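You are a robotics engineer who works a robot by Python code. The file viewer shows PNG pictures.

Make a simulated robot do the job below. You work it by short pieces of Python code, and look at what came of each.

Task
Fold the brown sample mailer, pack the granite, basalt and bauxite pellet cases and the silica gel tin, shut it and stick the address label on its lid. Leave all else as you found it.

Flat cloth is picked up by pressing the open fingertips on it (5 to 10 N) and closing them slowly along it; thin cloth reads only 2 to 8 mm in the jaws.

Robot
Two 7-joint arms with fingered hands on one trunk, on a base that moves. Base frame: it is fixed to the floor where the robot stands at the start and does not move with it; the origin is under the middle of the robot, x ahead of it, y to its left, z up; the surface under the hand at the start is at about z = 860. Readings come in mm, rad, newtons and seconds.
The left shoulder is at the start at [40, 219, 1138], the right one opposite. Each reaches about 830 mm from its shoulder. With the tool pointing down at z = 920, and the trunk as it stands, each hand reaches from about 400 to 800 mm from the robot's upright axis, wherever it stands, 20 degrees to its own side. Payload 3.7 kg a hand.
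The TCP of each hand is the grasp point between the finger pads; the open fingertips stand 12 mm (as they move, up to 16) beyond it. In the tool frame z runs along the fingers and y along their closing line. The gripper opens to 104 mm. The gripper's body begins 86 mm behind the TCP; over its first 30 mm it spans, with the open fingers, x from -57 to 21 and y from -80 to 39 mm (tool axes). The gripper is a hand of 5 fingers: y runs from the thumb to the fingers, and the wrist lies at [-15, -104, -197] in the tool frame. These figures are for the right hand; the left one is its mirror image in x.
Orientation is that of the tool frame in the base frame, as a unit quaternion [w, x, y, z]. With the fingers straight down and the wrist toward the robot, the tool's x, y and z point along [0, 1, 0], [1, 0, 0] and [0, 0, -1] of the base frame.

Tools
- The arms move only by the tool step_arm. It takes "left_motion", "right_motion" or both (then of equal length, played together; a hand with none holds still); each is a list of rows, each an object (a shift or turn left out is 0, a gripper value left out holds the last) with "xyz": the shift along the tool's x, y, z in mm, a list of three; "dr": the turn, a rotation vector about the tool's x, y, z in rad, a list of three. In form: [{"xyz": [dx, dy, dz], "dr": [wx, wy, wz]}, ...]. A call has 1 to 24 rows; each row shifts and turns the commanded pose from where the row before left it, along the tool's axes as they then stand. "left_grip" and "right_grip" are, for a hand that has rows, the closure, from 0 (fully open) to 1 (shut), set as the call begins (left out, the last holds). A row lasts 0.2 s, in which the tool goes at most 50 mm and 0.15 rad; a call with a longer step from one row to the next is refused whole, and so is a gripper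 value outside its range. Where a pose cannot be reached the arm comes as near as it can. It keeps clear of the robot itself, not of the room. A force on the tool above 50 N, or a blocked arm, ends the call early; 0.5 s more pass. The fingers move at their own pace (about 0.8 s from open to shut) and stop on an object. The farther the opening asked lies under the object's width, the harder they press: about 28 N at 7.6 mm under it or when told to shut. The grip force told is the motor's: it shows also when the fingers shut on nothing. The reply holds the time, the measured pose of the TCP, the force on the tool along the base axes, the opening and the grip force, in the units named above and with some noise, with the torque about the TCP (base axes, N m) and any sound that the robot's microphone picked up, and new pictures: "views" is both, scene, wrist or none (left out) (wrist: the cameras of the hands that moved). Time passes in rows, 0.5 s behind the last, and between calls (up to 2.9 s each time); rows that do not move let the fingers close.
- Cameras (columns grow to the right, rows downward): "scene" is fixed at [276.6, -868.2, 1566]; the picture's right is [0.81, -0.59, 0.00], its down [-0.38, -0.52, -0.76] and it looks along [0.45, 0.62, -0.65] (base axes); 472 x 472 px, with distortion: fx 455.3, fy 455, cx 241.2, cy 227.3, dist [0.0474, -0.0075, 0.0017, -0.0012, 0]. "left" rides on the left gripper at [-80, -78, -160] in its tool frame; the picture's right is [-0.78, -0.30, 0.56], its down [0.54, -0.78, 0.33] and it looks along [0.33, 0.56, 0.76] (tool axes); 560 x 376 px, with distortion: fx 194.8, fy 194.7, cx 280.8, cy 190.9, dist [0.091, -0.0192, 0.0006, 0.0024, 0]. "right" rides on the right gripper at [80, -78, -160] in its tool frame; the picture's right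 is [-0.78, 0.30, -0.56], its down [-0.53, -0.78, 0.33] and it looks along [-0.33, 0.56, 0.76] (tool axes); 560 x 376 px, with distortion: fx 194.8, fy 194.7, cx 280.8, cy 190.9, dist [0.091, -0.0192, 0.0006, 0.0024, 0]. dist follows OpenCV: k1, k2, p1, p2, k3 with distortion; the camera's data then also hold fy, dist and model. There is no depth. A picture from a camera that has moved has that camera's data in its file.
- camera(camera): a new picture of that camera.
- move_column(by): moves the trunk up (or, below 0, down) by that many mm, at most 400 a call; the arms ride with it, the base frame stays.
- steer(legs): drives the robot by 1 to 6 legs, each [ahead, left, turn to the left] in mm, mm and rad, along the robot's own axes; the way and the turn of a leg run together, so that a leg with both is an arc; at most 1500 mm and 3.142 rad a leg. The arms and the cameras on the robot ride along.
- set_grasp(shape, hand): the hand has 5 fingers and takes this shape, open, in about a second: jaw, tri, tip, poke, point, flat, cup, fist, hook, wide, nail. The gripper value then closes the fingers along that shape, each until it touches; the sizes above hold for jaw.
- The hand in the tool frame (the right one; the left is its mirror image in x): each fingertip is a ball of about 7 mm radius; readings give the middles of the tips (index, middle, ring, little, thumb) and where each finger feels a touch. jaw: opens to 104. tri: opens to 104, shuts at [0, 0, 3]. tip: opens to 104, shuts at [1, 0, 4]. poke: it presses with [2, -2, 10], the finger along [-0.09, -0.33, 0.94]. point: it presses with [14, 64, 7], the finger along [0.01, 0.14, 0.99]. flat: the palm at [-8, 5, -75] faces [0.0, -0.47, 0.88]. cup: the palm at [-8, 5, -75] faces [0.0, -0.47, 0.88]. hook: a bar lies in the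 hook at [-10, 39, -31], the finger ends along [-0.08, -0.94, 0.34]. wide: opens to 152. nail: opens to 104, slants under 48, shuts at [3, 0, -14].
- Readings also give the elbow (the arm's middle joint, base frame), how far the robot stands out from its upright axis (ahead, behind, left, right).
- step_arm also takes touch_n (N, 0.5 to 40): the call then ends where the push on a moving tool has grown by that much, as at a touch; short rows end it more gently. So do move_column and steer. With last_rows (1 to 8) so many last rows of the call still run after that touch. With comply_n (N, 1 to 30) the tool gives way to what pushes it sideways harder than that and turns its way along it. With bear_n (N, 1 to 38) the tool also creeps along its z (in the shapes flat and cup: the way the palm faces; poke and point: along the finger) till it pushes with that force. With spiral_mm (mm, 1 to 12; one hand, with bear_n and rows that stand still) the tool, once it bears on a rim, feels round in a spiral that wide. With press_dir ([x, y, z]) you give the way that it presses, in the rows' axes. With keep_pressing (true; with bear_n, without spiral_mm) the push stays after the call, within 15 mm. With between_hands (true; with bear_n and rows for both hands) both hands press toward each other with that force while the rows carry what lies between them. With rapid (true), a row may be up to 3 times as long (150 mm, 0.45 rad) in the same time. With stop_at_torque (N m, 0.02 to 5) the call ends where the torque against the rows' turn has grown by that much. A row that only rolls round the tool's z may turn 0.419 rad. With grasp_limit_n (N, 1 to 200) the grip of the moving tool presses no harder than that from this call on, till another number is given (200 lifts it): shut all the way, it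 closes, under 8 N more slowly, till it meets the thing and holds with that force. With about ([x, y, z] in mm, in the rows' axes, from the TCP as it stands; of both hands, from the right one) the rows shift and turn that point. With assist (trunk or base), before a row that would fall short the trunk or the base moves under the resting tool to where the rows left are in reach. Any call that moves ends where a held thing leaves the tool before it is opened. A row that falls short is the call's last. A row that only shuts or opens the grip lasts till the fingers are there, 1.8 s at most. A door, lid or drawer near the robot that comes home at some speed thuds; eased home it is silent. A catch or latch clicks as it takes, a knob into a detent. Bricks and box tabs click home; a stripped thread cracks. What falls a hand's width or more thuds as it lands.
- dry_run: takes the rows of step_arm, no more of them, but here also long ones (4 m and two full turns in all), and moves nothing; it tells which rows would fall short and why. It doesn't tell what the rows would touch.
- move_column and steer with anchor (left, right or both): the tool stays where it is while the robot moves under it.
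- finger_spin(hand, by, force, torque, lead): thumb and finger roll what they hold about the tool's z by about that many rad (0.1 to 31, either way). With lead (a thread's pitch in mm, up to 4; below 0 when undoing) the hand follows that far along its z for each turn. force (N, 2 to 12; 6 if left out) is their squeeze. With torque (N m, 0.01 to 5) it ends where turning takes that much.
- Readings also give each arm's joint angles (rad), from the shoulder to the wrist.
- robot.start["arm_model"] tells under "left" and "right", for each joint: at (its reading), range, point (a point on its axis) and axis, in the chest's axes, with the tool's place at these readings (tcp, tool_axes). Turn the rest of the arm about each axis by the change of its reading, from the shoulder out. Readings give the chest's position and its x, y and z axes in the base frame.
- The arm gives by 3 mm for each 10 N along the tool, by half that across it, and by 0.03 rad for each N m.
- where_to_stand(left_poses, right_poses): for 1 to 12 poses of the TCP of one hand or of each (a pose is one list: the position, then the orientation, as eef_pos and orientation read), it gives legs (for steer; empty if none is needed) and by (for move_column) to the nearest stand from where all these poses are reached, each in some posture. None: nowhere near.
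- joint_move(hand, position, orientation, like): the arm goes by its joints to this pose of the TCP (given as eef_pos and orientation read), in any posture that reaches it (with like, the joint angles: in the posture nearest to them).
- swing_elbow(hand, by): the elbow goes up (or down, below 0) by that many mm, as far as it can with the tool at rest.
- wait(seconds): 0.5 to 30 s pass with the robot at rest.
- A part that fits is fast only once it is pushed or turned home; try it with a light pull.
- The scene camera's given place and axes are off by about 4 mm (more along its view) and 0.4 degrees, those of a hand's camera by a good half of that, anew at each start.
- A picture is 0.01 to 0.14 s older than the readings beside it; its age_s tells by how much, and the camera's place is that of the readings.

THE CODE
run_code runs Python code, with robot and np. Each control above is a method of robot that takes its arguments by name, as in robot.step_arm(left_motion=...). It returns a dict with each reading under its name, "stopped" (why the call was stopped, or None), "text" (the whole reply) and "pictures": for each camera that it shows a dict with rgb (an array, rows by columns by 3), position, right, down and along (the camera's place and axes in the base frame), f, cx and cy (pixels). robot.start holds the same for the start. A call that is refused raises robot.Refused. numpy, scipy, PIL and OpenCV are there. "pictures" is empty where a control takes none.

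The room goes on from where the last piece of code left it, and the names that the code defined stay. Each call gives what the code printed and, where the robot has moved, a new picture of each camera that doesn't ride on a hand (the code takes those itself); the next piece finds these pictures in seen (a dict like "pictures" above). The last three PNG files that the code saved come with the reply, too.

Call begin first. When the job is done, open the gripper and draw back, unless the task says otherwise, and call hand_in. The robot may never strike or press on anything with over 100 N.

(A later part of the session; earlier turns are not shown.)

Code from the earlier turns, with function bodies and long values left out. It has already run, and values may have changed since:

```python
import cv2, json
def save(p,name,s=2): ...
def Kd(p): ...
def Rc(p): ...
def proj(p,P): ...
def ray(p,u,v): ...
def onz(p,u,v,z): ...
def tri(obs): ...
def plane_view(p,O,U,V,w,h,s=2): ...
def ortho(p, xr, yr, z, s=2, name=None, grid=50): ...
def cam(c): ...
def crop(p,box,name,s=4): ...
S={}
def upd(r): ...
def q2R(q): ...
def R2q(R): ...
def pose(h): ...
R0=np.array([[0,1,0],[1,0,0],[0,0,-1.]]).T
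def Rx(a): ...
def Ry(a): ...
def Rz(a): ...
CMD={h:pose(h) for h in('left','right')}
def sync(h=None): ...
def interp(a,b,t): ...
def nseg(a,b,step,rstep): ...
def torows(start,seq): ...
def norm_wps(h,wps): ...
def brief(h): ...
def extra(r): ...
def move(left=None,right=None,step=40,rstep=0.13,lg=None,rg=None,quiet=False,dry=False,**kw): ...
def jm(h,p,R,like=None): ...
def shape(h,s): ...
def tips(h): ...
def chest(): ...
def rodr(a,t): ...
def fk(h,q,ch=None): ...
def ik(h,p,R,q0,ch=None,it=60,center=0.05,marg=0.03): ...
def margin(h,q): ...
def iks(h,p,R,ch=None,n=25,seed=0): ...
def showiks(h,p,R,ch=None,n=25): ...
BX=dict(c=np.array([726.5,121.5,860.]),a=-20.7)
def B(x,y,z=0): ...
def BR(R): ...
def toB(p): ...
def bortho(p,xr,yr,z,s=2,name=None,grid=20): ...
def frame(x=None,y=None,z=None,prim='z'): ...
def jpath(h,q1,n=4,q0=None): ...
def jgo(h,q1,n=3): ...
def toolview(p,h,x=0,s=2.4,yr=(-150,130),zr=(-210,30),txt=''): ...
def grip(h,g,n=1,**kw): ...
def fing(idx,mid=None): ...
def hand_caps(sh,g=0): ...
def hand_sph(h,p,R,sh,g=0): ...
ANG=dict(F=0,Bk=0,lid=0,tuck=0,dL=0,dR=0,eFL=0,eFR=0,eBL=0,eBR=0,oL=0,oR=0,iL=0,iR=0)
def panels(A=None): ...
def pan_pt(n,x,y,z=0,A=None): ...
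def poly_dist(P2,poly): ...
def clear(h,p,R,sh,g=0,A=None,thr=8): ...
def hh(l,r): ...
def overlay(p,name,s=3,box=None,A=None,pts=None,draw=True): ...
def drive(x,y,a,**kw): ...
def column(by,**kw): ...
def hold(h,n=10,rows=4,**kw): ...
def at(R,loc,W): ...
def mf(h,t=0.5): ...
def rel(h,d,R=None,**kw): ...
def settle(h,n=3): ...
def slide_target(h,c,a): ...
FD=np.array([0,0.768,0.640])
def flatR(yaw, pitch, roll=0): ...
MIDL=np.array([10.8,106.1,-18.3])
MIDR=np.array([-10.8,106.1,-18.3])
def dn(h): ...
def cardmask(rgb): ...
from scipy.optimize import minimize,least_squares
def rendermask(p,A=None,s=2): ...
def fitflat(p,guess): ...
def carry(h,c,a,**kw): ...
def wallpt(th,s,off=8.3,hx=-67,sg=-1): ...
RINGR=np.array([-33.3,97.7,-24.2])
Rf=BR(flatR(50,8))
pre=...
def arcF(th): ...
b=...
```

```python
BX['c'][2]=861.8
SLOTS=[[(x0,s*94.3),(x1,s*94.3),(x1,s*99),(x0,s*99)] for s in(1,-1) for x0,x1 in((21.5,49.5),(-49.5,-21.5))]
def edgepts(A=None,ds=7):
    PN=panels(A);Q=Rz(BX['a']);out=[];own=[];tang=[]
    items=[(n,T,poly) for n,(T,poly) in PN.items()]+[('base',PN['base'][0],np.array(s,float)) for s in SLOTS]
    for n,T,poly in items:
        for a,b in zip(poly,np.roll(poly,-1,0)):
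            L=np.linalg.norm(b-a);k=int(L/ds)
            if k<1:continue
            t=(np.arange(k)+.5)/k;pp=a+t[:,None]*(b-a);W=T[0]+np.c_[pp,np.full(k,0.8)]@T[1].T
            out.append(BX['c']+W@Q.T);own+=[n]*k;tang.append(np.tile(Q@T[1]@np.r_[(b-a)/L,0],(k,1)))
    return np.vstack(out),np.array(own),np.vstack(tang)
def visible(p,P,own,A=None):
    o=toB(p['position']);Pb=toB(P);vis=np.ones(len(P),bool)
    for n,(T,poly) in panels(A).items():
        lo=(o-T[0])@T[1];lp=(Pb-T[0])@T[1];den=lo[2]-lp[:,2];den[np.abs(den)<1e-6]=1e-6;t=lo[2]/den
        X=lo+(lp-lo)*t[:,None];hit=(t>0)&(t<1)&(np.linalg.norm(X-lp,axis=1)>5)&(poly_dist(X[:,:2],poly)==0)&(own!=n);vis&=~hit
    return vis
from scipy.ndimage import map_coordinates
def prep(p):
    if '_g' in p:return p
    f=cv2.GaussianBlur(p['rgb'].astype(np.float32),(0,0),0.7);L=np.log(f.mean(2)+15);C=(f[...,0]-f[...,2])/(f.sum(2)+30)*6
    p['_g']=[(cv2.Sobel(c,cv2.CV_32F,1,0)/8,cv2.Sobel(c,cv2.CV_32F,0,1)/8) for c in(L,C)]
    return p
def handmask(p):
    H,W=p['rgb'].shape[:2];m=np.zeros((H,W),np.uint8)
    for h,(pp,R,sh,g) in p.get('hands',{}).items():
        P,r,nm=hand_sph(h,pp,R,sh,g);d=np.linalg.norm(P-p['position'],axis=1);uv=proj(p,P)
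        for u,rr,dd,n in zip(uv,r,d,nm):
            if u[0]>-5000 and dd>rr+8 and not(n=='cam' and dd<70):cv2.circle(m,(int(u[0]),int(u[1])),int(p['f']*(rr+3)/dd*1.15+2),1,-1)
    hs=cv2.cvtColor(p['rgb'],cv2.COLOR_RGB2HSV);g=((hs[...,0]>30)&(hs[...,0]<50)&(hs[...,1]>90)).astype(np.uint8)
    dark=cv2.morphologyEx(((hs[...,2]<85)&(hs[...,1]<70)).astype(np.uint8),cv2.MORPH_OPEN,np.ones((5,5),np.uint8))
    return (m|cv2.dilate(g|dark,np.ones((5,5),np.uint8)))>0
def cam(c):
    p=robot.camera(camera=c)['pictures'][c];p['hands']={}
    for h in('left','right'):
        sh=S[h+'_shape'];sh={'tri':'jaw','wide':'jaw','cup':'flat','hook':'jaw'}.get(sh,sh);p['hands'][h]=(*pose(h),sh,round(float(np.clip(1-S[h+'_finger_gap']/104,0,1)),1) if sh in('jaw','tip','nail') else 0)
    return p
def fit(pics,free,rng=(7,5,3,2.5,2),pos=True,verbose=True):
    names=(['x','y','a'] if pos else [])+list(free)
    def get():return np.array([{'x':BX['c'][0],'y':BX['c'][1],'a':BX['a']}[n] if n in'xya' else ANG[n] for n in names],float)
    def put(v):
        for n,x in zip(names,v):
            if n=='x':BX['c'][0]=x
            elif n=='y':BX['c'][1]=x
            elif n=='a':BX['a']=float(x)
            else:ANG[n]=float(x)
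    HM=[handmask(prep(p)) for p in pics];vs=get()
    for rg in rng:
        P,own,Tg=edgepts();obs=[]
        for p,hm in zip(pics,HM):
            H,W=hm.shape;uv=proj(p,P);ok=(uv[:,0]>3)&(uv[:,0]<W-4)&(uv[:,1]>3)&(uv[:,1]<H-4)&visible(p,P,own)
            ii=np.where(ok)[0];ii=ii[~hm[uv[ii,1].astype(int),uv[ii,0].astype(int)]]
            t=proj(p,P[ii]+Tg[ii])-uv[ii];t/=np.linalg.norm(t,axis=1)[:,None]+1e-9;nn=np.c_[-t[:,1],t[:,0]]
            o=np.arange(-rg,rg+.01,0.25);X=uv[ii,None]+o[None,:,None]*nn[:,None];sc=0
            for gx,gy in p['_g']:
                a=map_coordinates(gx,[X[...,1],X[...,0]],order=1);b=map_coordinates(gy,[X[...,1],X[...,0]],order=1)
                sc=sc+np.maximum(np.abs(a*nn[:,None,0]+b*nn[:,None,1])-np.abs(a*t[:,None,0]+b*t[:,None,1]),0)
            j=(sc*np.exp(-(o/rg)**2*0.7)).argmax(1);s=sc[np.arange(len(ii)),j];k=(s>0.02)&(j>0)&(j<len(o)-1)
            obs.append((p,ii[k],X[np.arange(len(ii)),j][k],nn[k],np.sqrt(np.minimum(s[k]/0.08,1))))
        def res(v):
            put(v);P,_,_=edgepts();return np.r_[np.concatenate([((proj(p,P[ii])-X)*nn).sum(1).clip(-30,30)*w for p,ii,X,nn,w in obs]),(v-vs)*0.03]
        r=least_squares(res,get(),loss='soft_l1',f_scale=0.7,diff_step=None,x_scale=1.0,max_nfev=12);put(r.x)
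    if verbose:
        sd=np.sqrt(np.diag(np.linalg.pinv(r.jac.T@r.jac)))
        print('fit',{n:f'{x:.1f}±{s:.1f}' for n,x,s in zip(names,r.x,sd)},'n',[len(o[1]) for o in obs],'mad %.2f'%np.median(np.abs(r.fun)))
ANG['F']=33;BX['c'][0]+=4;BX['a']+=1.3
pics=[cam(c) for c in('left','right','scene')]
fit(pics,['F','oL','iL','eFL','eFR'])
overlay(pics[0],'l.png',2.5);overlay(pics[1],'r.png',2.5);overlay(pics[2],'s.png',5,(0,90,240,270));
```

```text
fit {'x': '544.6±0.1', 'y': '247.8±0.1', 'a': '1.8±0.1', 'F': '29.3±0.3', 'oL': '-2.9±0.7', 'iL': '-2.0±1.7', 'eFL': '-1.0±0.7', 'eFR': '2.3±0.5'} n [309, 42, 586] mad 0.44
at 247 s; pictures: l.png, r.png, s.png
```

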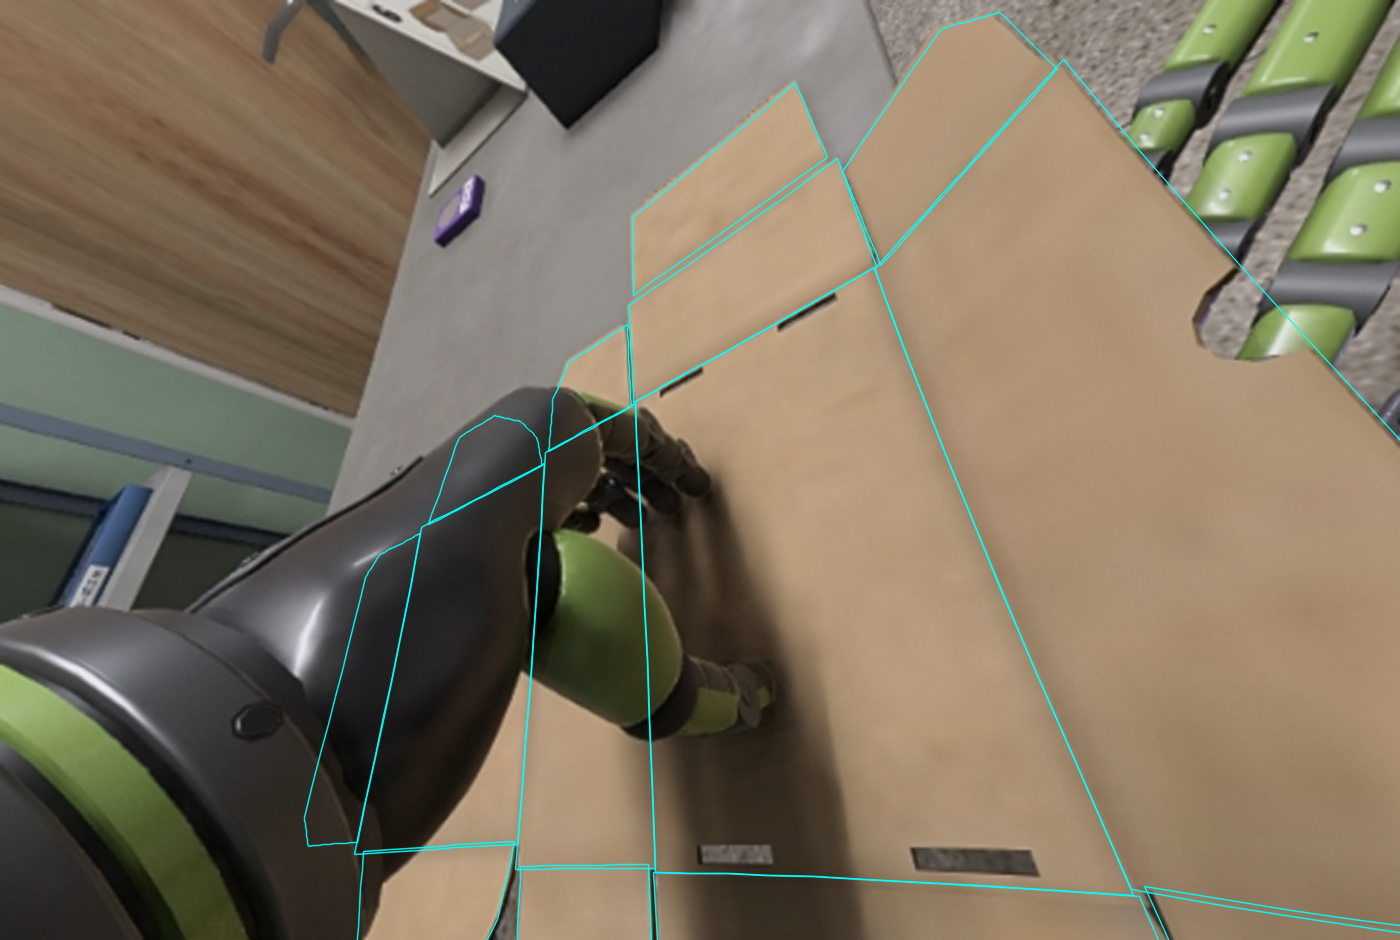

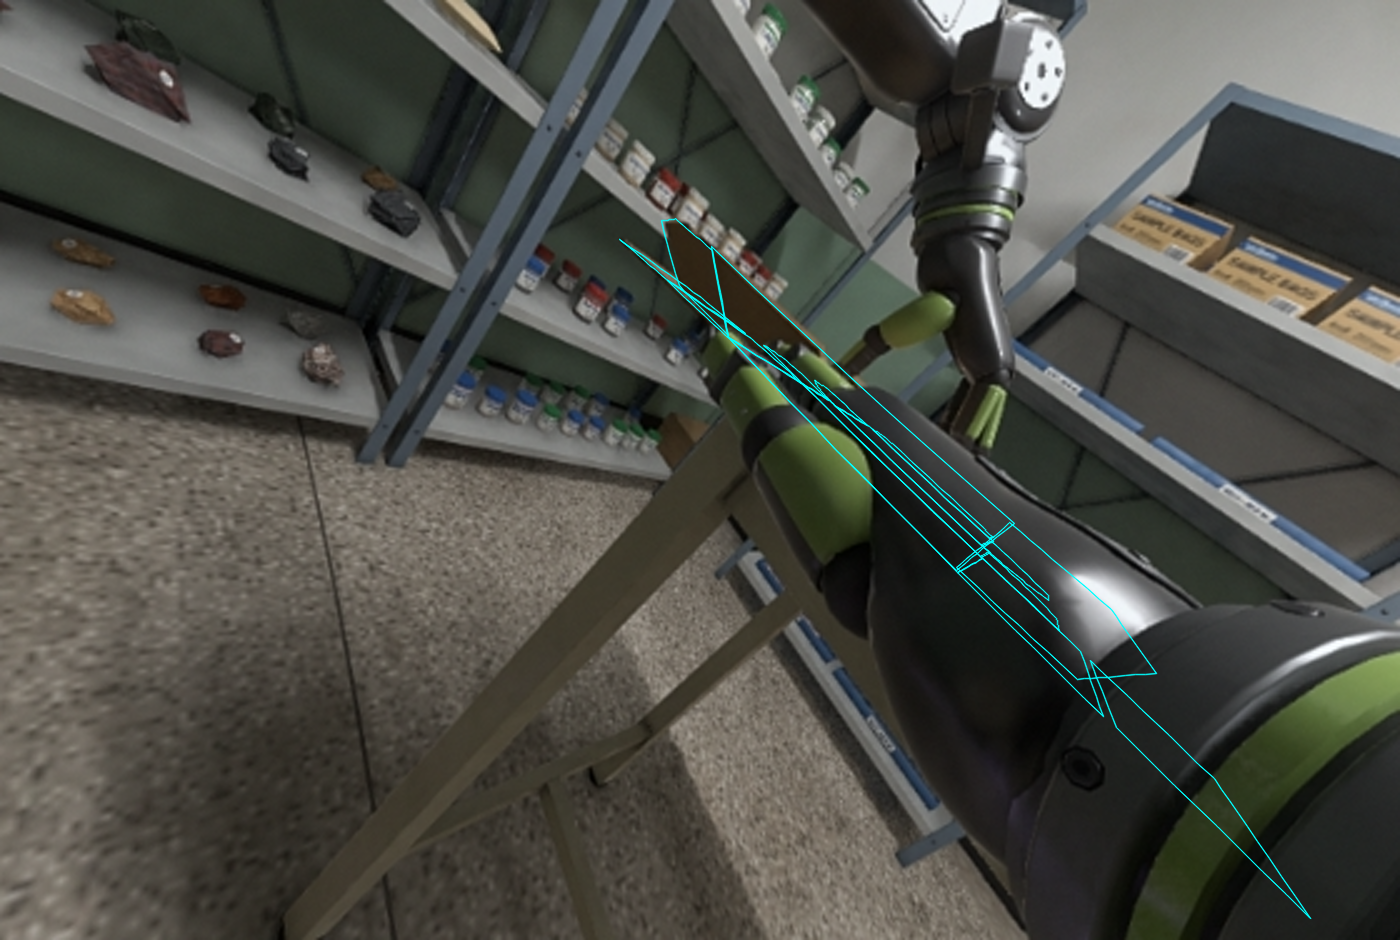

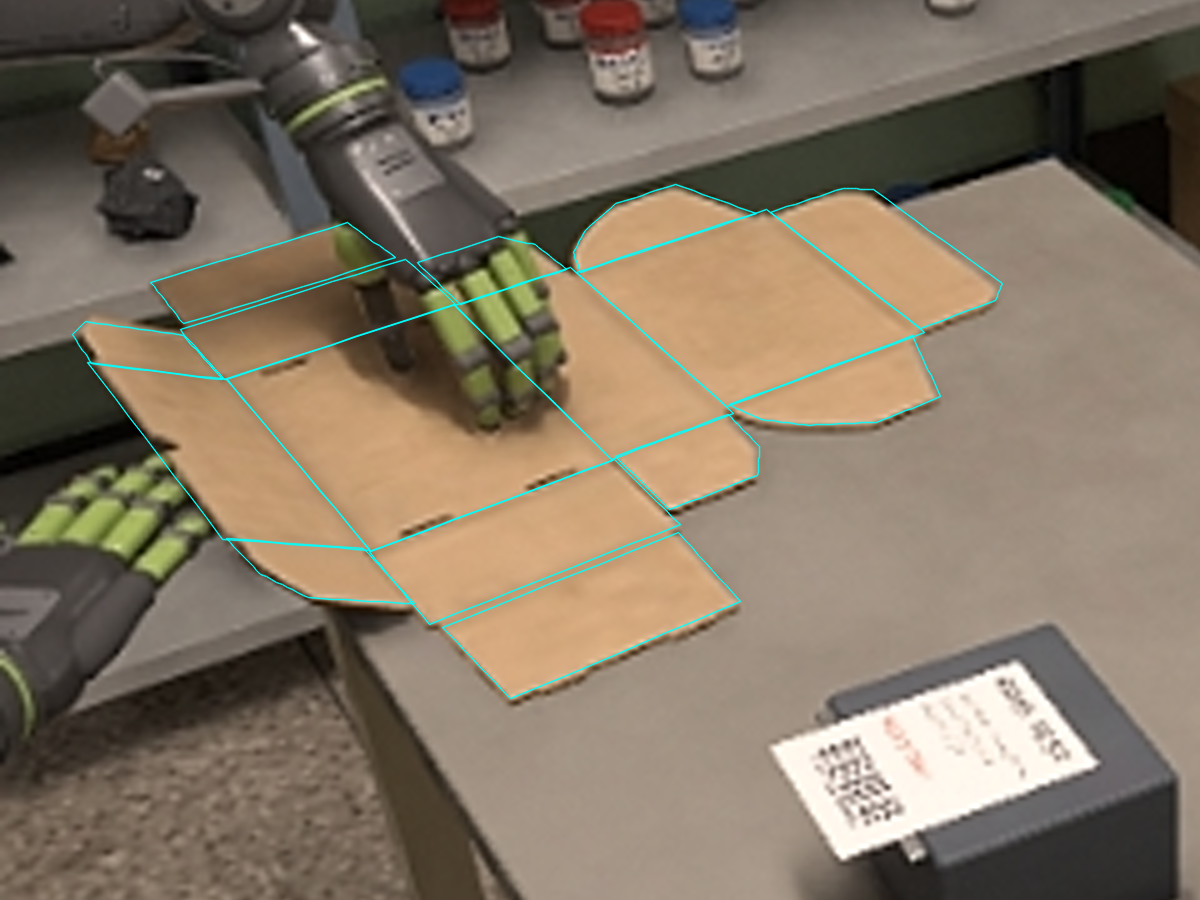

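```python
def lift(h,d=25,step=10):
    move(**{h:[(CMD[h][0]+[0,0,d],None)]},step=step,quiet=True);settle(h,2)
def sethold(h,x,y,R,n,g=None,z0=32,loc=(0,0,0)):
    kw={} if g is None else {h[0]+'g':g}
    move(**{h:[at(R,loc,B(x,y,z0))]},step=20,quiet=True,**kw)
    move(**{h:[at(R,loc,B(x,y,-2))]},step=3,touch_n=3,quiet=True)
    hold(h,n,5);print(toB(tips(h)).round().tolist())
RL=BR(Rz(-82)@R0)@Rx(-0.3)
print(clear('left',B(0,0,13),RL,'jaw',0.3,A={'F':120},thr=25))
lift('left');sethold('left',0,0,RL,25)
Rf=BR(flatR(50,8))
def arcF(th,s=57):
    x,z=wallpt(th,s,off=9);return at(Rf,RINGR,B(x,-15,z))
for a,b in((30,60),(60,80),(80,95),(95,112)):
    move(right=[arcF(t) for t in np.linspace(a,b,4)],step=6,quiet=True);print(b,mf('right',0.5),S['left_mean force'])
ANG['F']=108;pics=[cam(c) for c in('left','scene')];fit(pics,['F'],rng=(10,7,5,3,2));overlay(pics[0],'l.png',2.5)
move(right=[arcF(t) for t in (100,85,70)],step=8,quiet=True);print(mf('right'))
ANG['F']=85;pics=[cam(c) for c in('left','scene')];fit(pics,['F'],rng=(10,7,5,3,2));overlay(pics[0],'l2.png',2.5);overlay(pics[1],'s.png',5,(0,90,240,270));
```

```text
{'base': ('mid2', 0.2), 'F': ('th0', 9.5), 'table': ('mid2', 2.2)}
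  STOP: stopped in row 10 (left hand): the force on the tool changed by as much as was asked; the commanded pose now lies on the row's line, as far along as the tool got
['left_touch: [[-10.0, 47.9, 11.1], [7.8, 42.1, 10.9], -, -, [-4.3, -50.9, 11.2]]', "left joints allow a turn about the tool's z of: [0.524, -2.443]"] L p=[544.1 245.7 874. ] err=[0. 0. 0.] rerr=0.0 F=[-3.2, 0.3, 24.5] gap=74.0 gf=0.1 [-1.57, 0.15, 18.33]
[[0.0, -46.0, 8.0], [16.0, -42.0, 9.0], [33.0, -42.0, 13.0], [49.0, -42.0, 27.0], [-7.0, 44.0, 9.0]]
60 (array([-2.44, -0.32, -2.63]), [None, None, [-35.5, 104.9, -21.8], [-59.9, 81.4, -35.7], None]) [-4.43, 4.19, 25.73]
80 (array([-2.65, -0.66,  0.12]), [None, None, [-36.7, 105.3, -22.4], [-59.8, 82.4, -34.9], None]) [-4.22, 3.42, 25.56]
95 (array([-3.22, -0.42, -0.43]), [None, None, [-38.0, 101.6, -19.6], [-58.9, 82.7, -37.1], None]) [-3.81, 3.75, 25.47]
112 (array([-3.34,  0.22, -0.37]), [None, None, None, [-60.0, 83.2, -37.7], None]) [-3.95, 3.55, 25.11]
fit {'x': '542.7±0.1', 'y': '247.7±0.2', 'a': '2.0±0.1', 'F': '108.1±0.3'} n [168, 545] mad 0.45
(array([ 0.28, -0.26,  0.28]), None)
fit {'x': '544.1±0.1', 'y': '247.3±0.2', 'a': '2.1±0.0', 'F': '81.3±0.1'} n [308, 539] mad 0.42
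at 266 s; pictures: scene, l.png, l2.png, s.png
```

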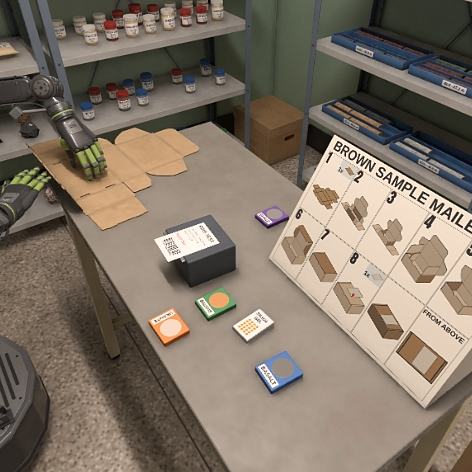

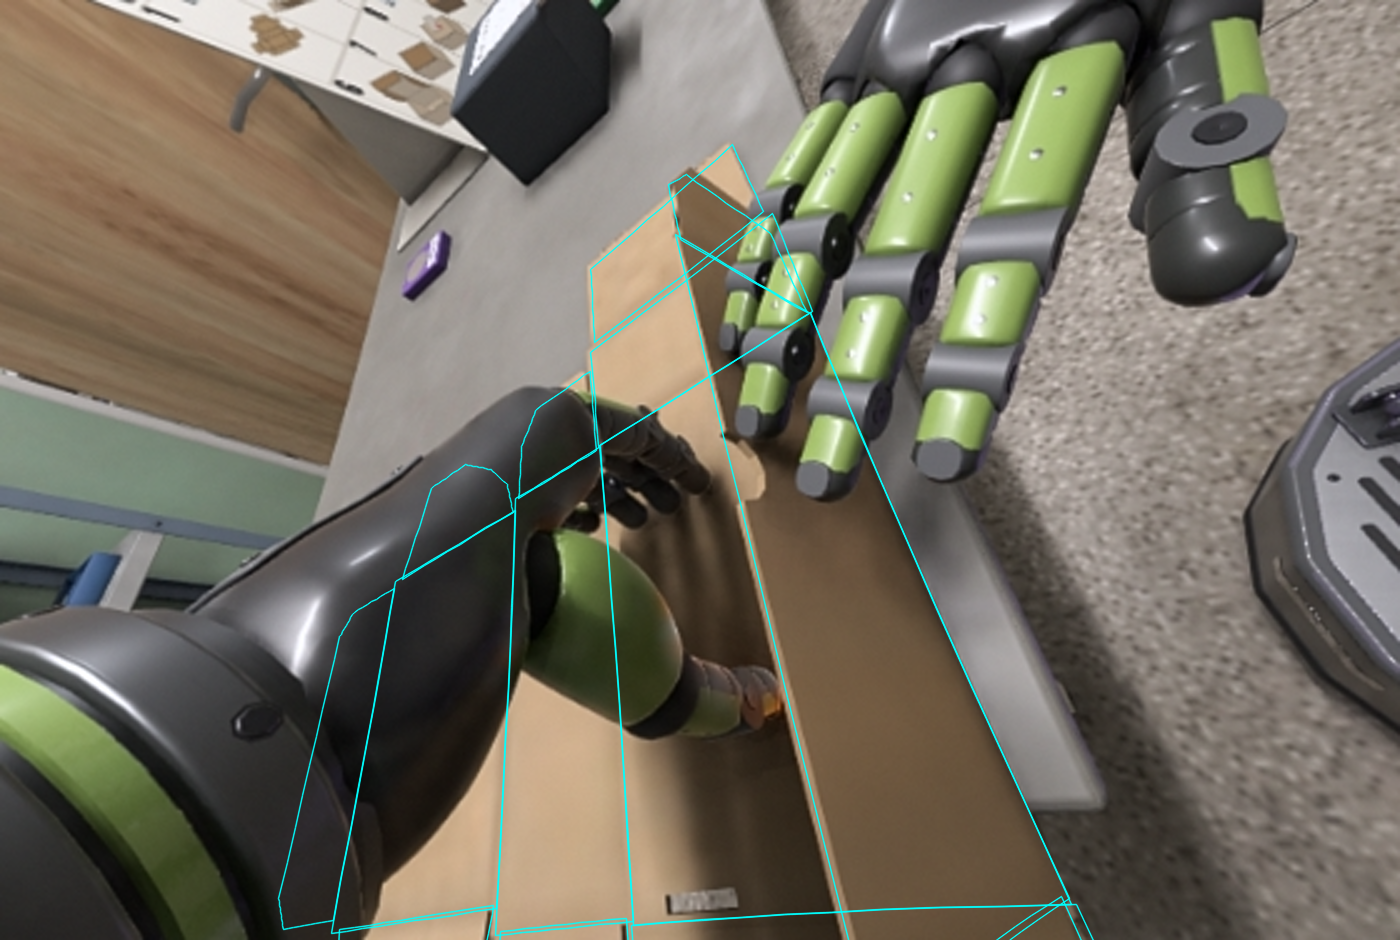

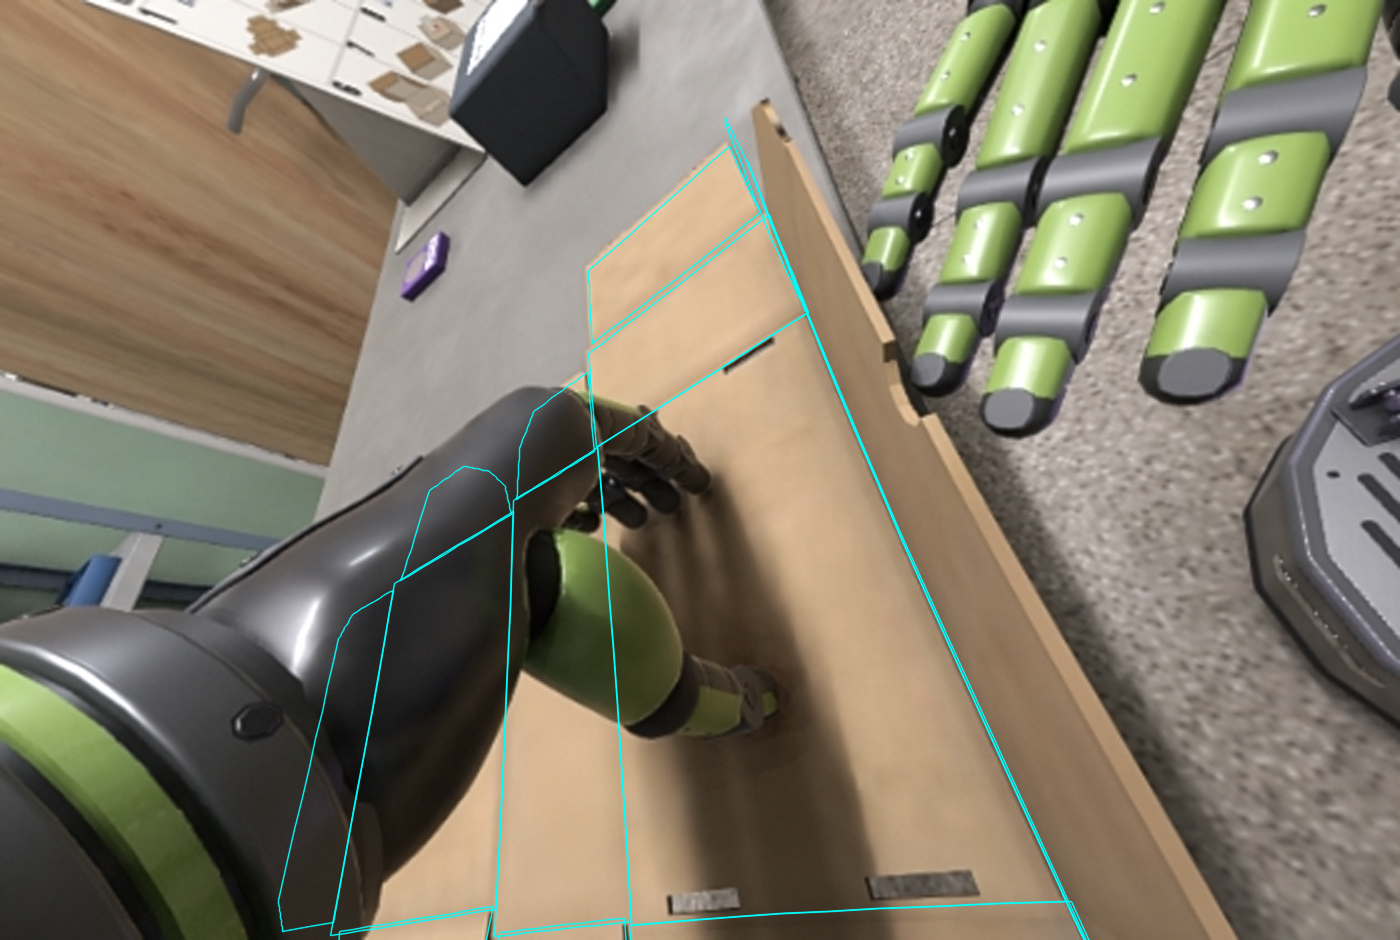

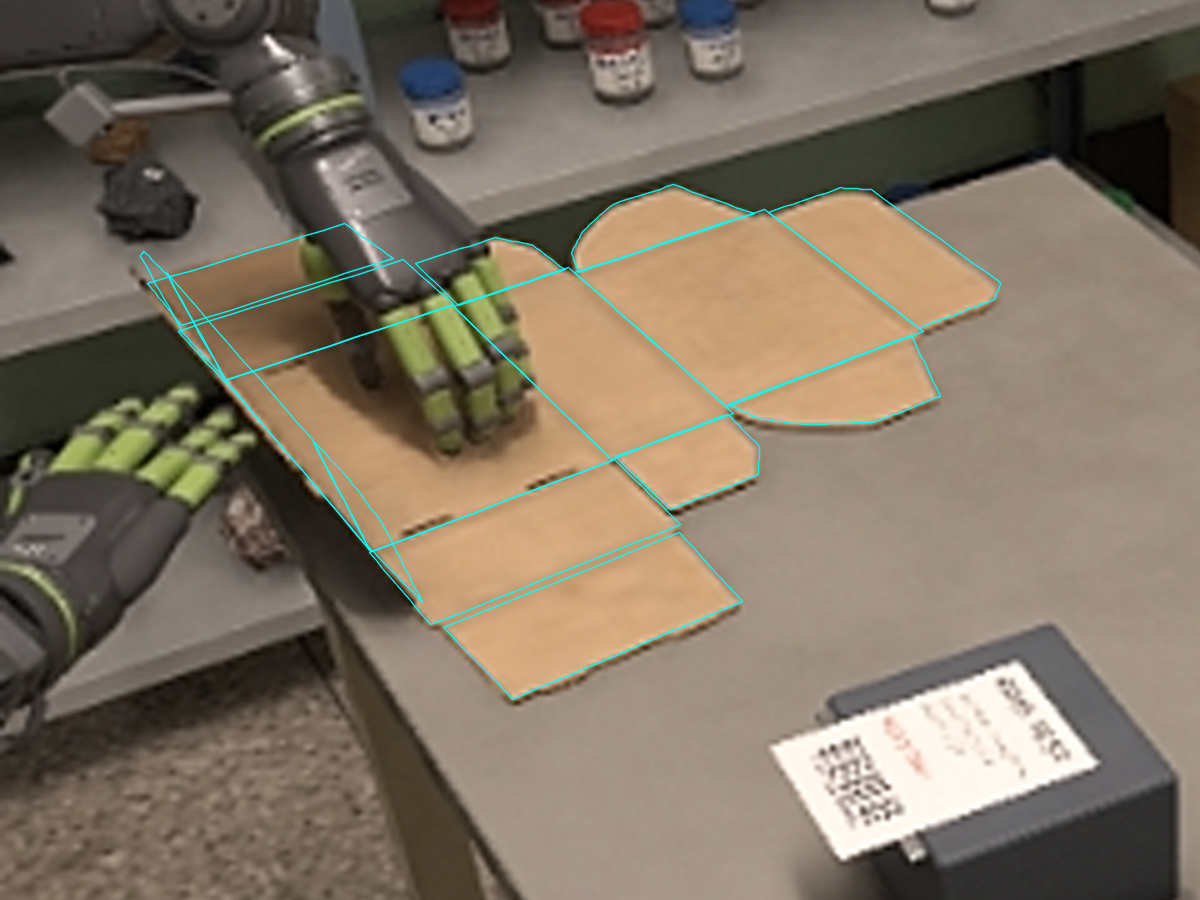

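```python
KIDS={'F':['F','eFL','eFR'],'Bk':['Bk','eBL','eBR','lid','dL','dR','tuck'],'lid':['lid','dL','dR','tuck'],'oL':['oL','iL'],'oR':['oR','iR']}
def scan(pics,name,lo,hi,st=1.5,show=True):
    HM=[handmask(prep(p)) for p in pics];out=[];ks=KIDS.get(name,[name]);vals=np.arange(lo,hi+.1,st)
    for v in vals:
        ANG[name]=v;P,own,Tg=edgepts(ds=5);k=np.isin(own,ks);P,own,Tg=P[k],own[k],Tg[k];tot=0
        for p,hm in zip(pics,HM):
            H,W=hm.shape;uv=proj(p,P);ok=(uv[:,0]>3)&(uv[:,0]<W-4)&(uv[:,1]>3)&(uv[:,1]<H-4)&visible(p,P,own)
            ii=np.where(ok)[0];ii=ii[~hm[uv[ii,1].astype(int),uv[ii,0].astype(int)]]
            if not len(ii):continue
            t=proj(p,P[ii]+Tg[ii])-uv[ii];t/=np.linalg.norm(t,axis=1)[:,None]+1e-9;nn=np.c_[-t[:,1],t[:,0]]
            o=np.arange(-1.5,1.6,0.5);X=uv[ii,None]+o[None,:,None]*nn[:,None];sc=0
            for gx,gy in p['_g']:
                a=map_coordinates(gx,[X[...,1],X[...,0]],order=1);b=map_coordinates(gy,[X[...,1],X[...,0]],order=1)
                sc=sc+np.maximum(np.abs(a*nn[:,None,0]+b*nn[:,None,1])-1.5*np.abs(a*t[:,None,0]+b*t[:,None,1]),0)
            tot+=(np.minimum(sc.max(1),0.15)-0.02).sum()
        out.append(tot)
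    out=np.array(out);ANG[name]=float(vals[out.argmax()])
    pk=[i for i in np.argsort(-out) if out[i]>=out[max(0,i-2):i+3].max()][:3]
    if show:print('scan',name,[(float(vals[i]),round(float(out[i]),1)) for i in pk])
ANG.update(eFL=0,eFR=0)
scan(pics,'F',50,100);fit(pics,['F'],rng=(3,2))
RL=BR(Rz(-88)@R0)@Rx(-0.3)
print(clear('left',B(22,0,13),RL,'jaw',0.3,A={'F':140},thr=25))
lift('left');sethold('left',22,0,RL,25)
Rf=BR(flatR(40,14))
for a,b in((70,100),(100,120),(120,136)):
    move(right=[arcF(t,55) for t in np.linspace(a,b,4)],step=6,quiet=True);print(b,mf('right',0.5),S['left_mean force'])
pics=[cam(c) for c in('left','scene')];scan(pics,'F',115,150);overlay(pics[0],'l.png',2.5)
move(right=[arcF(t,55) for t in (120,100,85,72)],step=8,quiet=True);print(mf('right'))
pics=[cam(c) for c in('left','scene')];scan(pics,'F',70,110);fit(pics,['F'],rng=(3,2));overlay(pics[0],'l2.png',2.5);overlay(pics[1],'s.png',5,(0,90,240,270));
```

```text
scan F [(71.0, 32.9), (81.5, 23.5), (99.5, 12.8)]
fit {'x': '544.2±0.1', 'y': '247.8±0.1', 'a': '2.1±0.0', 'F': '70.6±0.1'} n [281, 616] mad 0.43
{'base': ('mid2', 0.2), 'F': ('idx0', 15.5), 'Bk': ('ring2', 11.8), 'table': ('mid2', 2.2)}
  !! off left [  2.9   3.3 -14.9]
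  STOP: stopped in row 9 (left hand): the force on the tool changed by as much as was asked; the commanded pose now lies on the row's line, as far along as the tool got
['left_touch: [[-10.8, 46.4, 11.6], [8.5, 42.0, 10.8], -, -, [-4.3, -52.4, 11.0]]', "left joints allow a turn about the tool's z of: [0.175, -2.618]"] L p=[566.  244.3 873.2] err=[0. 0. 0.] rerr=0.0 F=[-2.8, 1.5, 25.4] gap=72.8 gf=0.0 [-1.47, 0.53, 18.45]
[[18.0, -49.0, 7.0], [34.0, -46.0, 8.0], [51.0, -47.0, 12.0], [66.0, -49.0, 26.0], [19.0, 42.0, 8.0]]
100 (array([-2.33, -0.23, -0.6 ]), [None, None, [-36.9, 105.3, -24.4], None, None]) [-3.7, 5.36, 26.29]
120 (array([-3.28, -0.26, -0.12]), [None, None, [-37.1, 103.9, -22.8], None, None]) [-3.58, 4.8, 25.75]
136 (array([-3.37, -0.46,  1.49]), [None, None, [-36.4, 102.9, -24.5], None, None]) [-3.71, 4.66, 25.12]
scan F [(128.5, 19.6)]
(array([-0.14,  0.18,  0.04]), None)
scan F [(91.0, 40.9), (71.5, 26.9), (76.0, 25.0)]
fit {'x': '544.3±0.1', 'y': '246.6±0.1', 'a': '1.8±0.0', 'F': '90.6±0.1'} n [304, 606] mad 0.38
at 282 s; pictures: scene, l.png, l2.png, s.png
```

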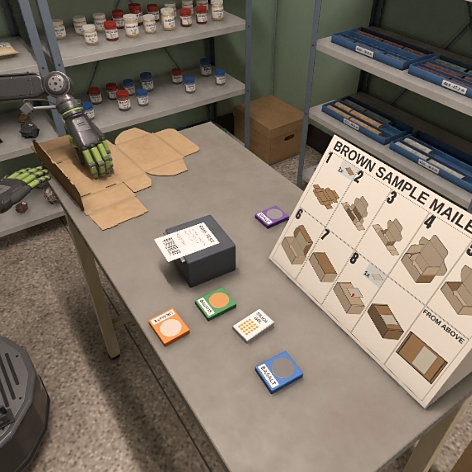

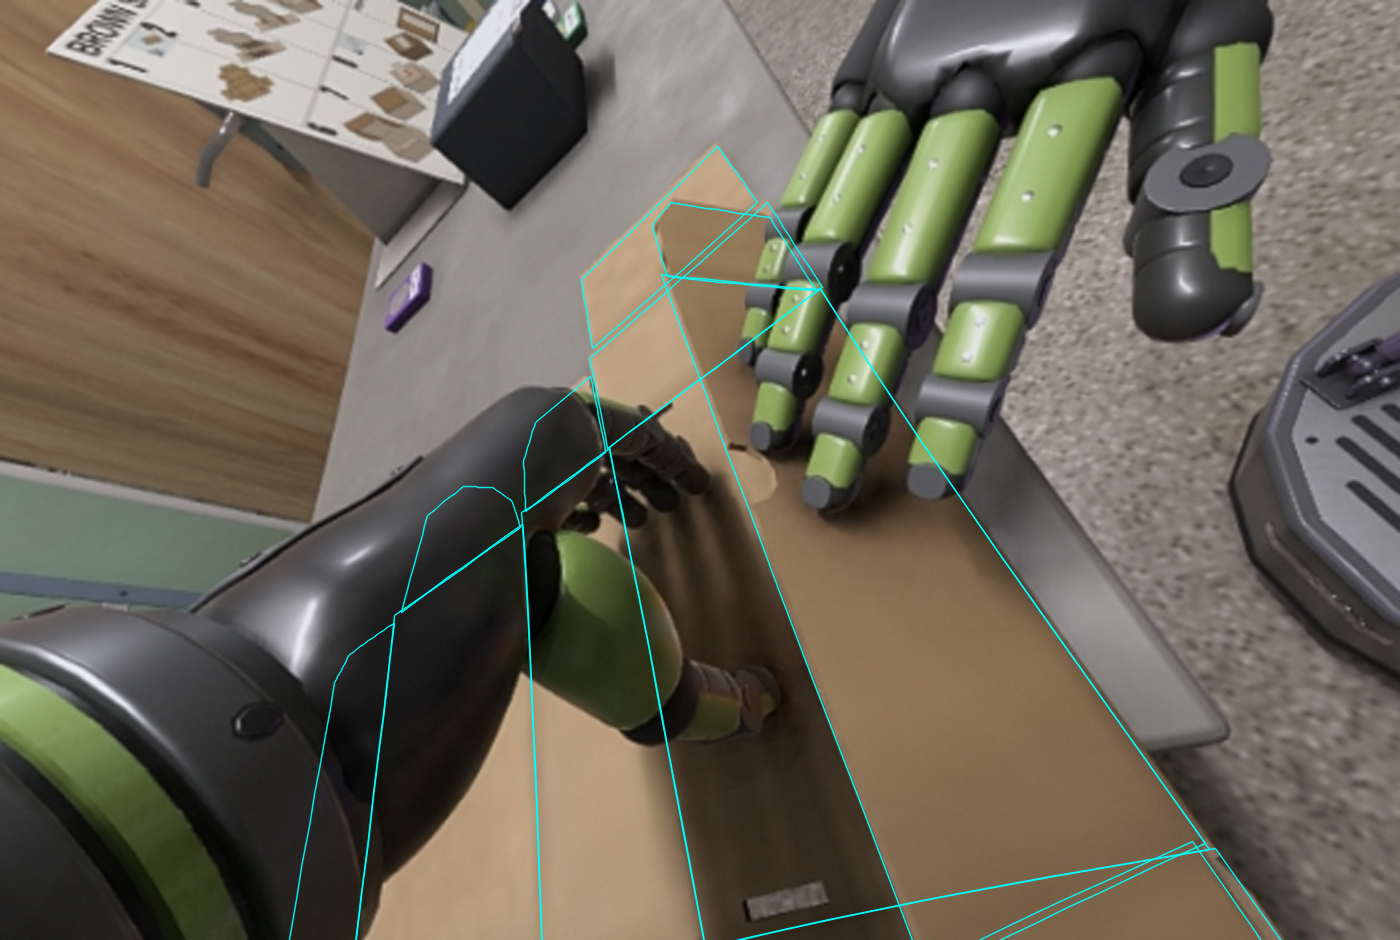

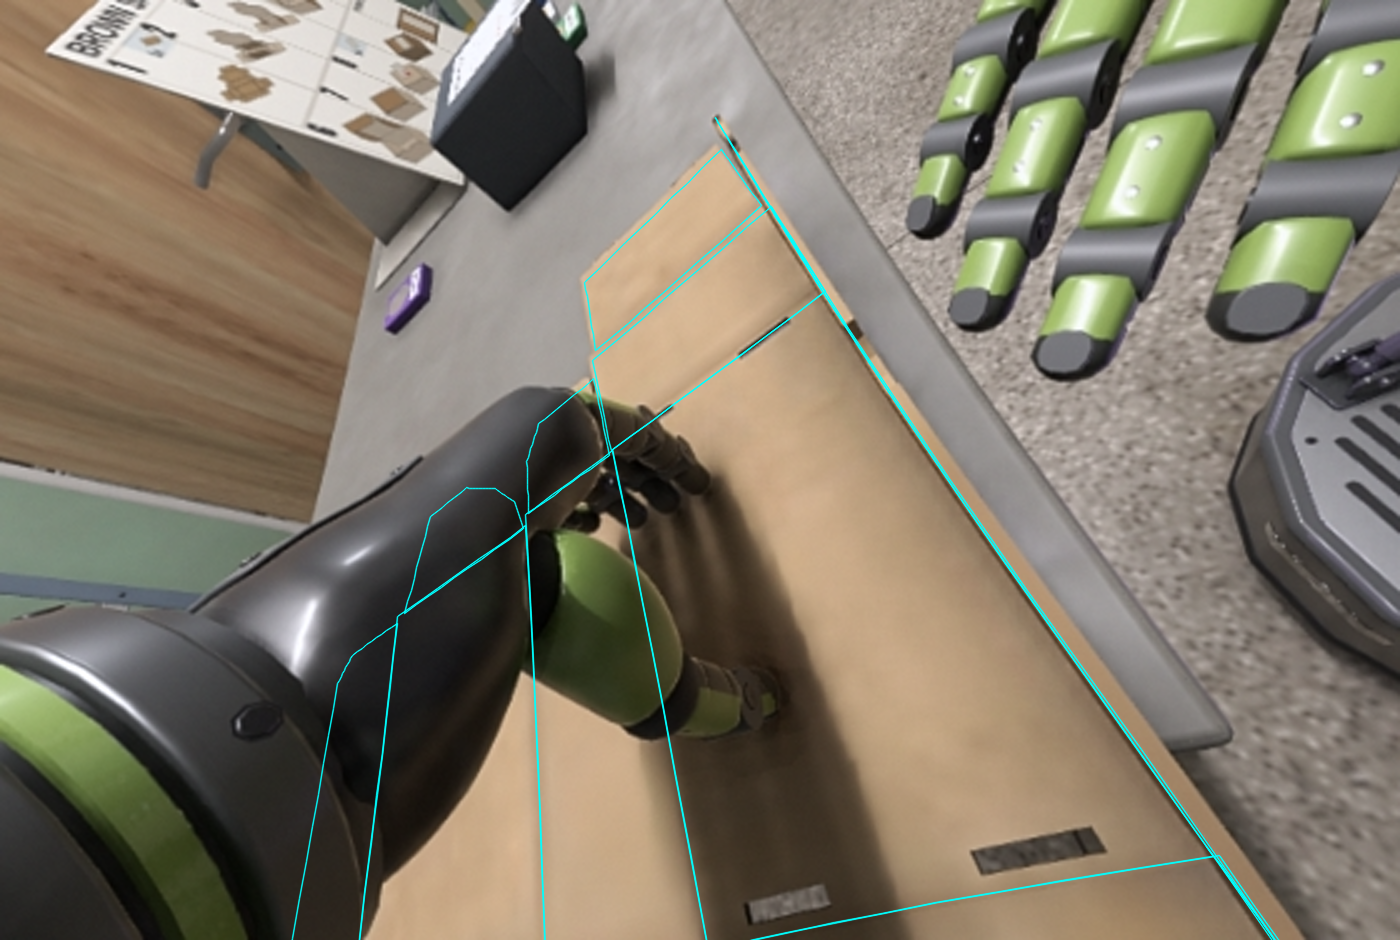

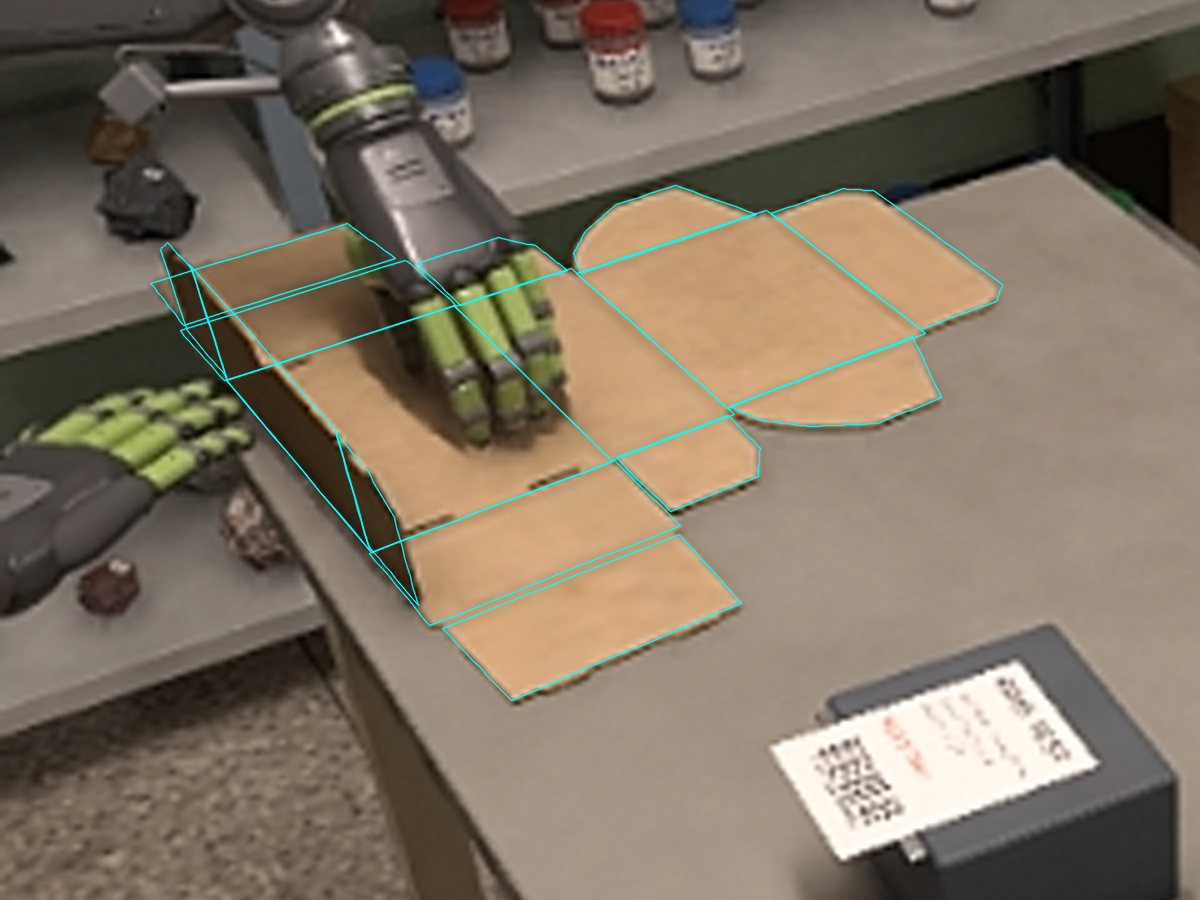

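```python
def dists(h,p,R,sh,g,PN):
    P,r,nm=hand_sph(h,np.array(p,float),R,sh,g);Pb=toB(P);res={}
    for n,(T,poly) in PN.items():
        L=(Pb-T[0])@T[1];res[n]=np.hypot(poly_dist(L[:,:2],poly),L[:,2])-r-1.5
    return res,Pb,r,nm
def drop(h,R,sh,g,x,y,loc):
    p,_=at(R,loc,B(x,y,9));P,r,nm=hand_sph(h,p,R,sh,g);d=P[:,2]-r-(BX['c'][2]+2);i=d.argmin();p=p-[0,0,d[i]];return p,str(nm[i]),toB(P[i])
PN={k:v for k,v in panels({'Bk':130}).items() if k in('F','eFR','eFL','Bk','eBR','lid','dR','tuck')}
out=[];rs=np.random.RandomState(1)
for sh,g,loc in(('flat',0,MIDR),('point',0,np.array([14.7,62.5,0])),('jaw',1,np.array([0,0,3.])),('poke',0,np.array([3,-1,3.]))):
    best=[]
    for i in range(2500):
        yaw,pit,roll,x,y=rs.uniform([30,10,-60,-50,-98],[110,60,60,40,-30])
        R=BR(flatR(yaw,pit,roll));p,n,c=drop('right',R,sh,g,x,y,loc)
        if not n.endswith('2') or n=='th2' and sh!='jaw' or c[1]<-100:continue
        d,_,_,_=dists('right',p,R,sh,g,PN);best.append((min(v.min() for v in d.values()),yaw,pit,roll,x,y,n))
    best.sort(reverse=True);print(sh)
    for b in best[:5]:print('  ',np.round(b[:6]),b[6])
```

```text
flat
   [  6.  68.  30.  58.  -0. -34.] lit2
   [  6.  86.  28.  56. -34. -35.] lit2
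   [  3.  55.  55.  55. -12. -50.] ring2
   [  3.  56.  51.  52.  -4. -66.] ring2
   [  2.  77.  19.  55.  -1. -50.] lit2
point
   [  4.  71.  20.  13. -25. -89.] idx2
   [  1.  89.  14. -32. -34. -90.] idx2
   [  1.  84.  31.  19. -42. -98.] idx2
   [  1.  72.  19.  -4. -27. -74.] idx2
   [  0.  58.  22.  21.  21. -95.] idx2
jaw
   [ -8. 104.  16.  58.  34. -51.] lit2
   [ -8.  92.  34.  40.  39. -52.] ring2
   [ -8.  93.  29.  55.  32. -75.] ring2
   [ -8. 100.  25.  38.  35. -69.] ring2
   [ -8.  83.  44.  59.  39. -72.] ring2
poke
   [ -8.  77.  57.  49.  36. -43.] idx2
   [ -8.  31.  11.  -1. -50. -81.] idx2
   [ -8. 105.  43.  55.  32. -63.] idx2
   [ -8.  78.  13.  -2.  26. -98.] idx2
   [ -8. 108.  41.  33.  40. -52.] idx2
at 282 s; pictures: none, as the robot has not moved
```

```python
move(right=[at(Rf,RINGR,B(-120,-120,130)),at(Rf,RINGR,B(-60,-230,220))],quiet=True)
lift('left',40);move(left=[(B(0,60,190),BR(Rz(-50)@R0))],quiet=True)
FB=np.array([0,0.64,-0.768])
def flatdb(d,b):
    d=np.array(d,float);d/=np.linalg.norm(d);b=np.array(b,float);b-=d*(d@b);b/=np.linalg.norm(b)
    return np.array([np.cross(d,b),d,b]).T@np.array([np.cross(FD,FB),FD,FB])/1.0
def ortho_(R):u,_,v=np.linalg.svd(R);return u@v
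def arcB(th,Y=84,s=52,al=14,sg=1,off=9.5,rth=None):
    t=np.radians(th if rth is None else rth);n=np.array([np.sin(t),0,-np.cos(t)]);a=np.radians(al)
    R=BR(ortho_(flatdb(-np.array([0,1.,0])*np.cos(a)-n*np.sin(a),-n*sg)))
    x,z=wallpt(th,s,off,hx=67,sg=1);return at(R,MIDL,B(x,Y,z))
def stand(x,y,a,z):return np.array([x,y,z],float),Rz(a)
def track(h,wps,ch,q0=None,show=True):
    sols=[np.array(q0)] if q0 is not None else iks(h,*wps[0],ch,n=14)[:4];res=[]
    for q in sols:
        qs=[];ok=True
        for w in wps:
            q,ep,er=ik(h,w[0],w[1],q,ch,it=30);qs.append(q);ok&=ep<3 and er<0.02
        m=min(margin(h,x).min() for x in qs);res.append((ok,m,qs))
        if show:print('  ok' if ok else '  NO','m%.2f'%m,qs[0],'->',qs[-1],'el',fk(h,qs[0],ch)[2][3].round(),fk(h,qs[-1],ch)[2][3].round())
    return res
ch=stand(170,480,-28,1150)
for sg in(1,-1):
    al=14 if sg==1 else 24
    W=[arcB(t,84 if t<30 else 40,sg=sg,al=al) for t in(-10,0,15,30,50,70,90,110,130)]
    print(sg,[clear('left',*w,'flat',A={'Bk':max(t,0)},thr=3) for w,t in zip(W,(-10,0,15,30,50,70,90,110,130))]);track('left',W,ch)
print('R');showiks('right',B(-20,10,13),BR(Rz(85)@R0),ch,10);print();showiks('right',B(0,-212,13),BR(R0),ch,10);print(S['left_joint angles'],S['right_joint angles'])
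```

```text
!! off left [ -0.3   2.5 -15.1]
1 [{}, {'Bk': ('mid2', 1.8)}, {'Bk': ('mid2', 1.8)}, {'Bk': ('mid2', 1.8), 'table': ('idx1', -8.1)}, {'Bk': ('mid2', 1.8)}, {'Bk': ('mid2', 1.8)}, {'Bk': ('mid2', 1.8)}, {'Bk': ('mid2', 1.8)}, {'Bk': ('mid2', 1.8)}]
  ok m0.60 [ 0.49  0.83 -1.19  1.35  0.21  0.76  0.77] -> [ 0.38  0.89 -0.72  1.92 -0.73  0.35 -0.63] el [511. 800. 953.] [500. 825. 961.]
  ok m0.60 [ 0.23  0.71 -0.72  1.35 -0.33  0.77  1.12] -> [ 0.28  0.81 -0.56  1.92 -0.98  0.44 -0.44] el [463. 796. 911.] [481. 815. 937.]
  NO m0.03 [ 0.09  0.05  0.31  1.35  1.63 -1.36 -1.53] -> [ 0.1   0.29 -0.03  1.92  1.58 -0.99 -2.97] el [359. 653. 837.] [394. 714. 850.]
  NO m0.03 [ 0.66  0.86 -1.48  1.34 -2.67 -0.8  -2.54] -> [ 0.56  0.98 -0.86  1.82 -2.83 -0.59 -2.97] el [535. 794. 976.] [526. 829. 996.]
-1 [{}, {'Bk': ('mid2', 1.2)}, {'Bk': ('mid2', 1.2)}, {'Bk': ('mid2', 1.2), 'table': ('lit2', -17.2)}, {'Bk': ('mid2', 1.2), 'table': ('lit2', -11.1)}, {'Bk': ('mid2', 1.2), 'table': ('lit2', -4.4)}, {'Bk': ('mid2', 1.2), 'table': ('lit2', 1.8)}, {'Bk': ('mid2', 1.2)}, {'Bk': ('mid2', 1.2)}]
  NO m0.03 [ 0.11  0.38 -0.32  1.17 -0.21  1.26 -2.16] -> [ 0.3   0.47 -0.21  1.78 -1.51  1.47 -2.97] el [405. 732. 857.] [464. 730. 884.]
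  NO m0.03 [ 0.08  0.24 -0.08  1.17 -0.48  1.31 -2.01] -> [ 0.3   0.47 -0.21  1.78 -1.51  1.47 -2.97] el [381. 702. 844.] [464. 730. 884.]
  ok m0.04 [ 0.7   0.72 -1.67  1.17 -2.23 -1.49  0.36] -> [ 1.78  0.81 -2.48  1.79 -2.77 -0.66 -1.35] el [540. 753. 956.] [ 611.  746. 1183.]
  ok m0.04 [ 0.56  0.72 -1.42  1.17 -2.39 -1.41  0.44] -> [ 1.78  0.81 -2.48  1.79 -2.77 -0.66 -1.35] el [519. 764. 939.] [ 611.  746. 1183.]
R
[ 1.06  0.47 -1.09  1.6   1.67 -1.45 -1.01] m0.56 elbow [ 269.   36. 1017.] wrist [ 533.  151. 1072.]
[ 0.91  0.38 -0.85  1.6  -1.64  1.62  2.13] m0.38 elbow [269.  64. 978.] wrist [ 533.  151. 1072.]
[ 1.86  0.39 -2.26  1.6  -0.48  0.78  1.64] m0.30 elbow [ 308.   40. 1224.] wrist [ 533.  151. 1072.]

[ 0.61  0.46 -0.27  1.68  0.75 -1.5  -0.15] m0.51 elbow [196.  65. 928.] wrist [ 447.   16. 1072.]
[ 0.68 -0.25  0.47  1.68  0.01 -1.8  -0.87] m0.15 elbow [319. 233. 922.] wrist [ 447.   16. 1072.]
[ 1.26  0.94 -1.39  1.69 -1.93  0.89 -2.86] m0.14 elbow [ 159.  -37. 1092.] wrist [ 447.   16. 1072.]
[ 0.59  0.37 -0.16  1.68 -2.48  1.57  2.91] m0.09 elbow [210.  87. 915.] wrist [ 447.   16. 1072.]
[ 0.97  0.87 -0.99  1.69 -2.04  1.07 -2.96] m0.04 elbow [ 158.  -21. 1038.] wrist [ 447.   16. 1072.]
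[1.182, 0.382, -0.799, 1.501, 1.098, -1.471, 0.003] [0.03, 0.84, 0.234, 2.143, 1.412, -1.1, -0.391]
at 290 s; pictures: scene
```

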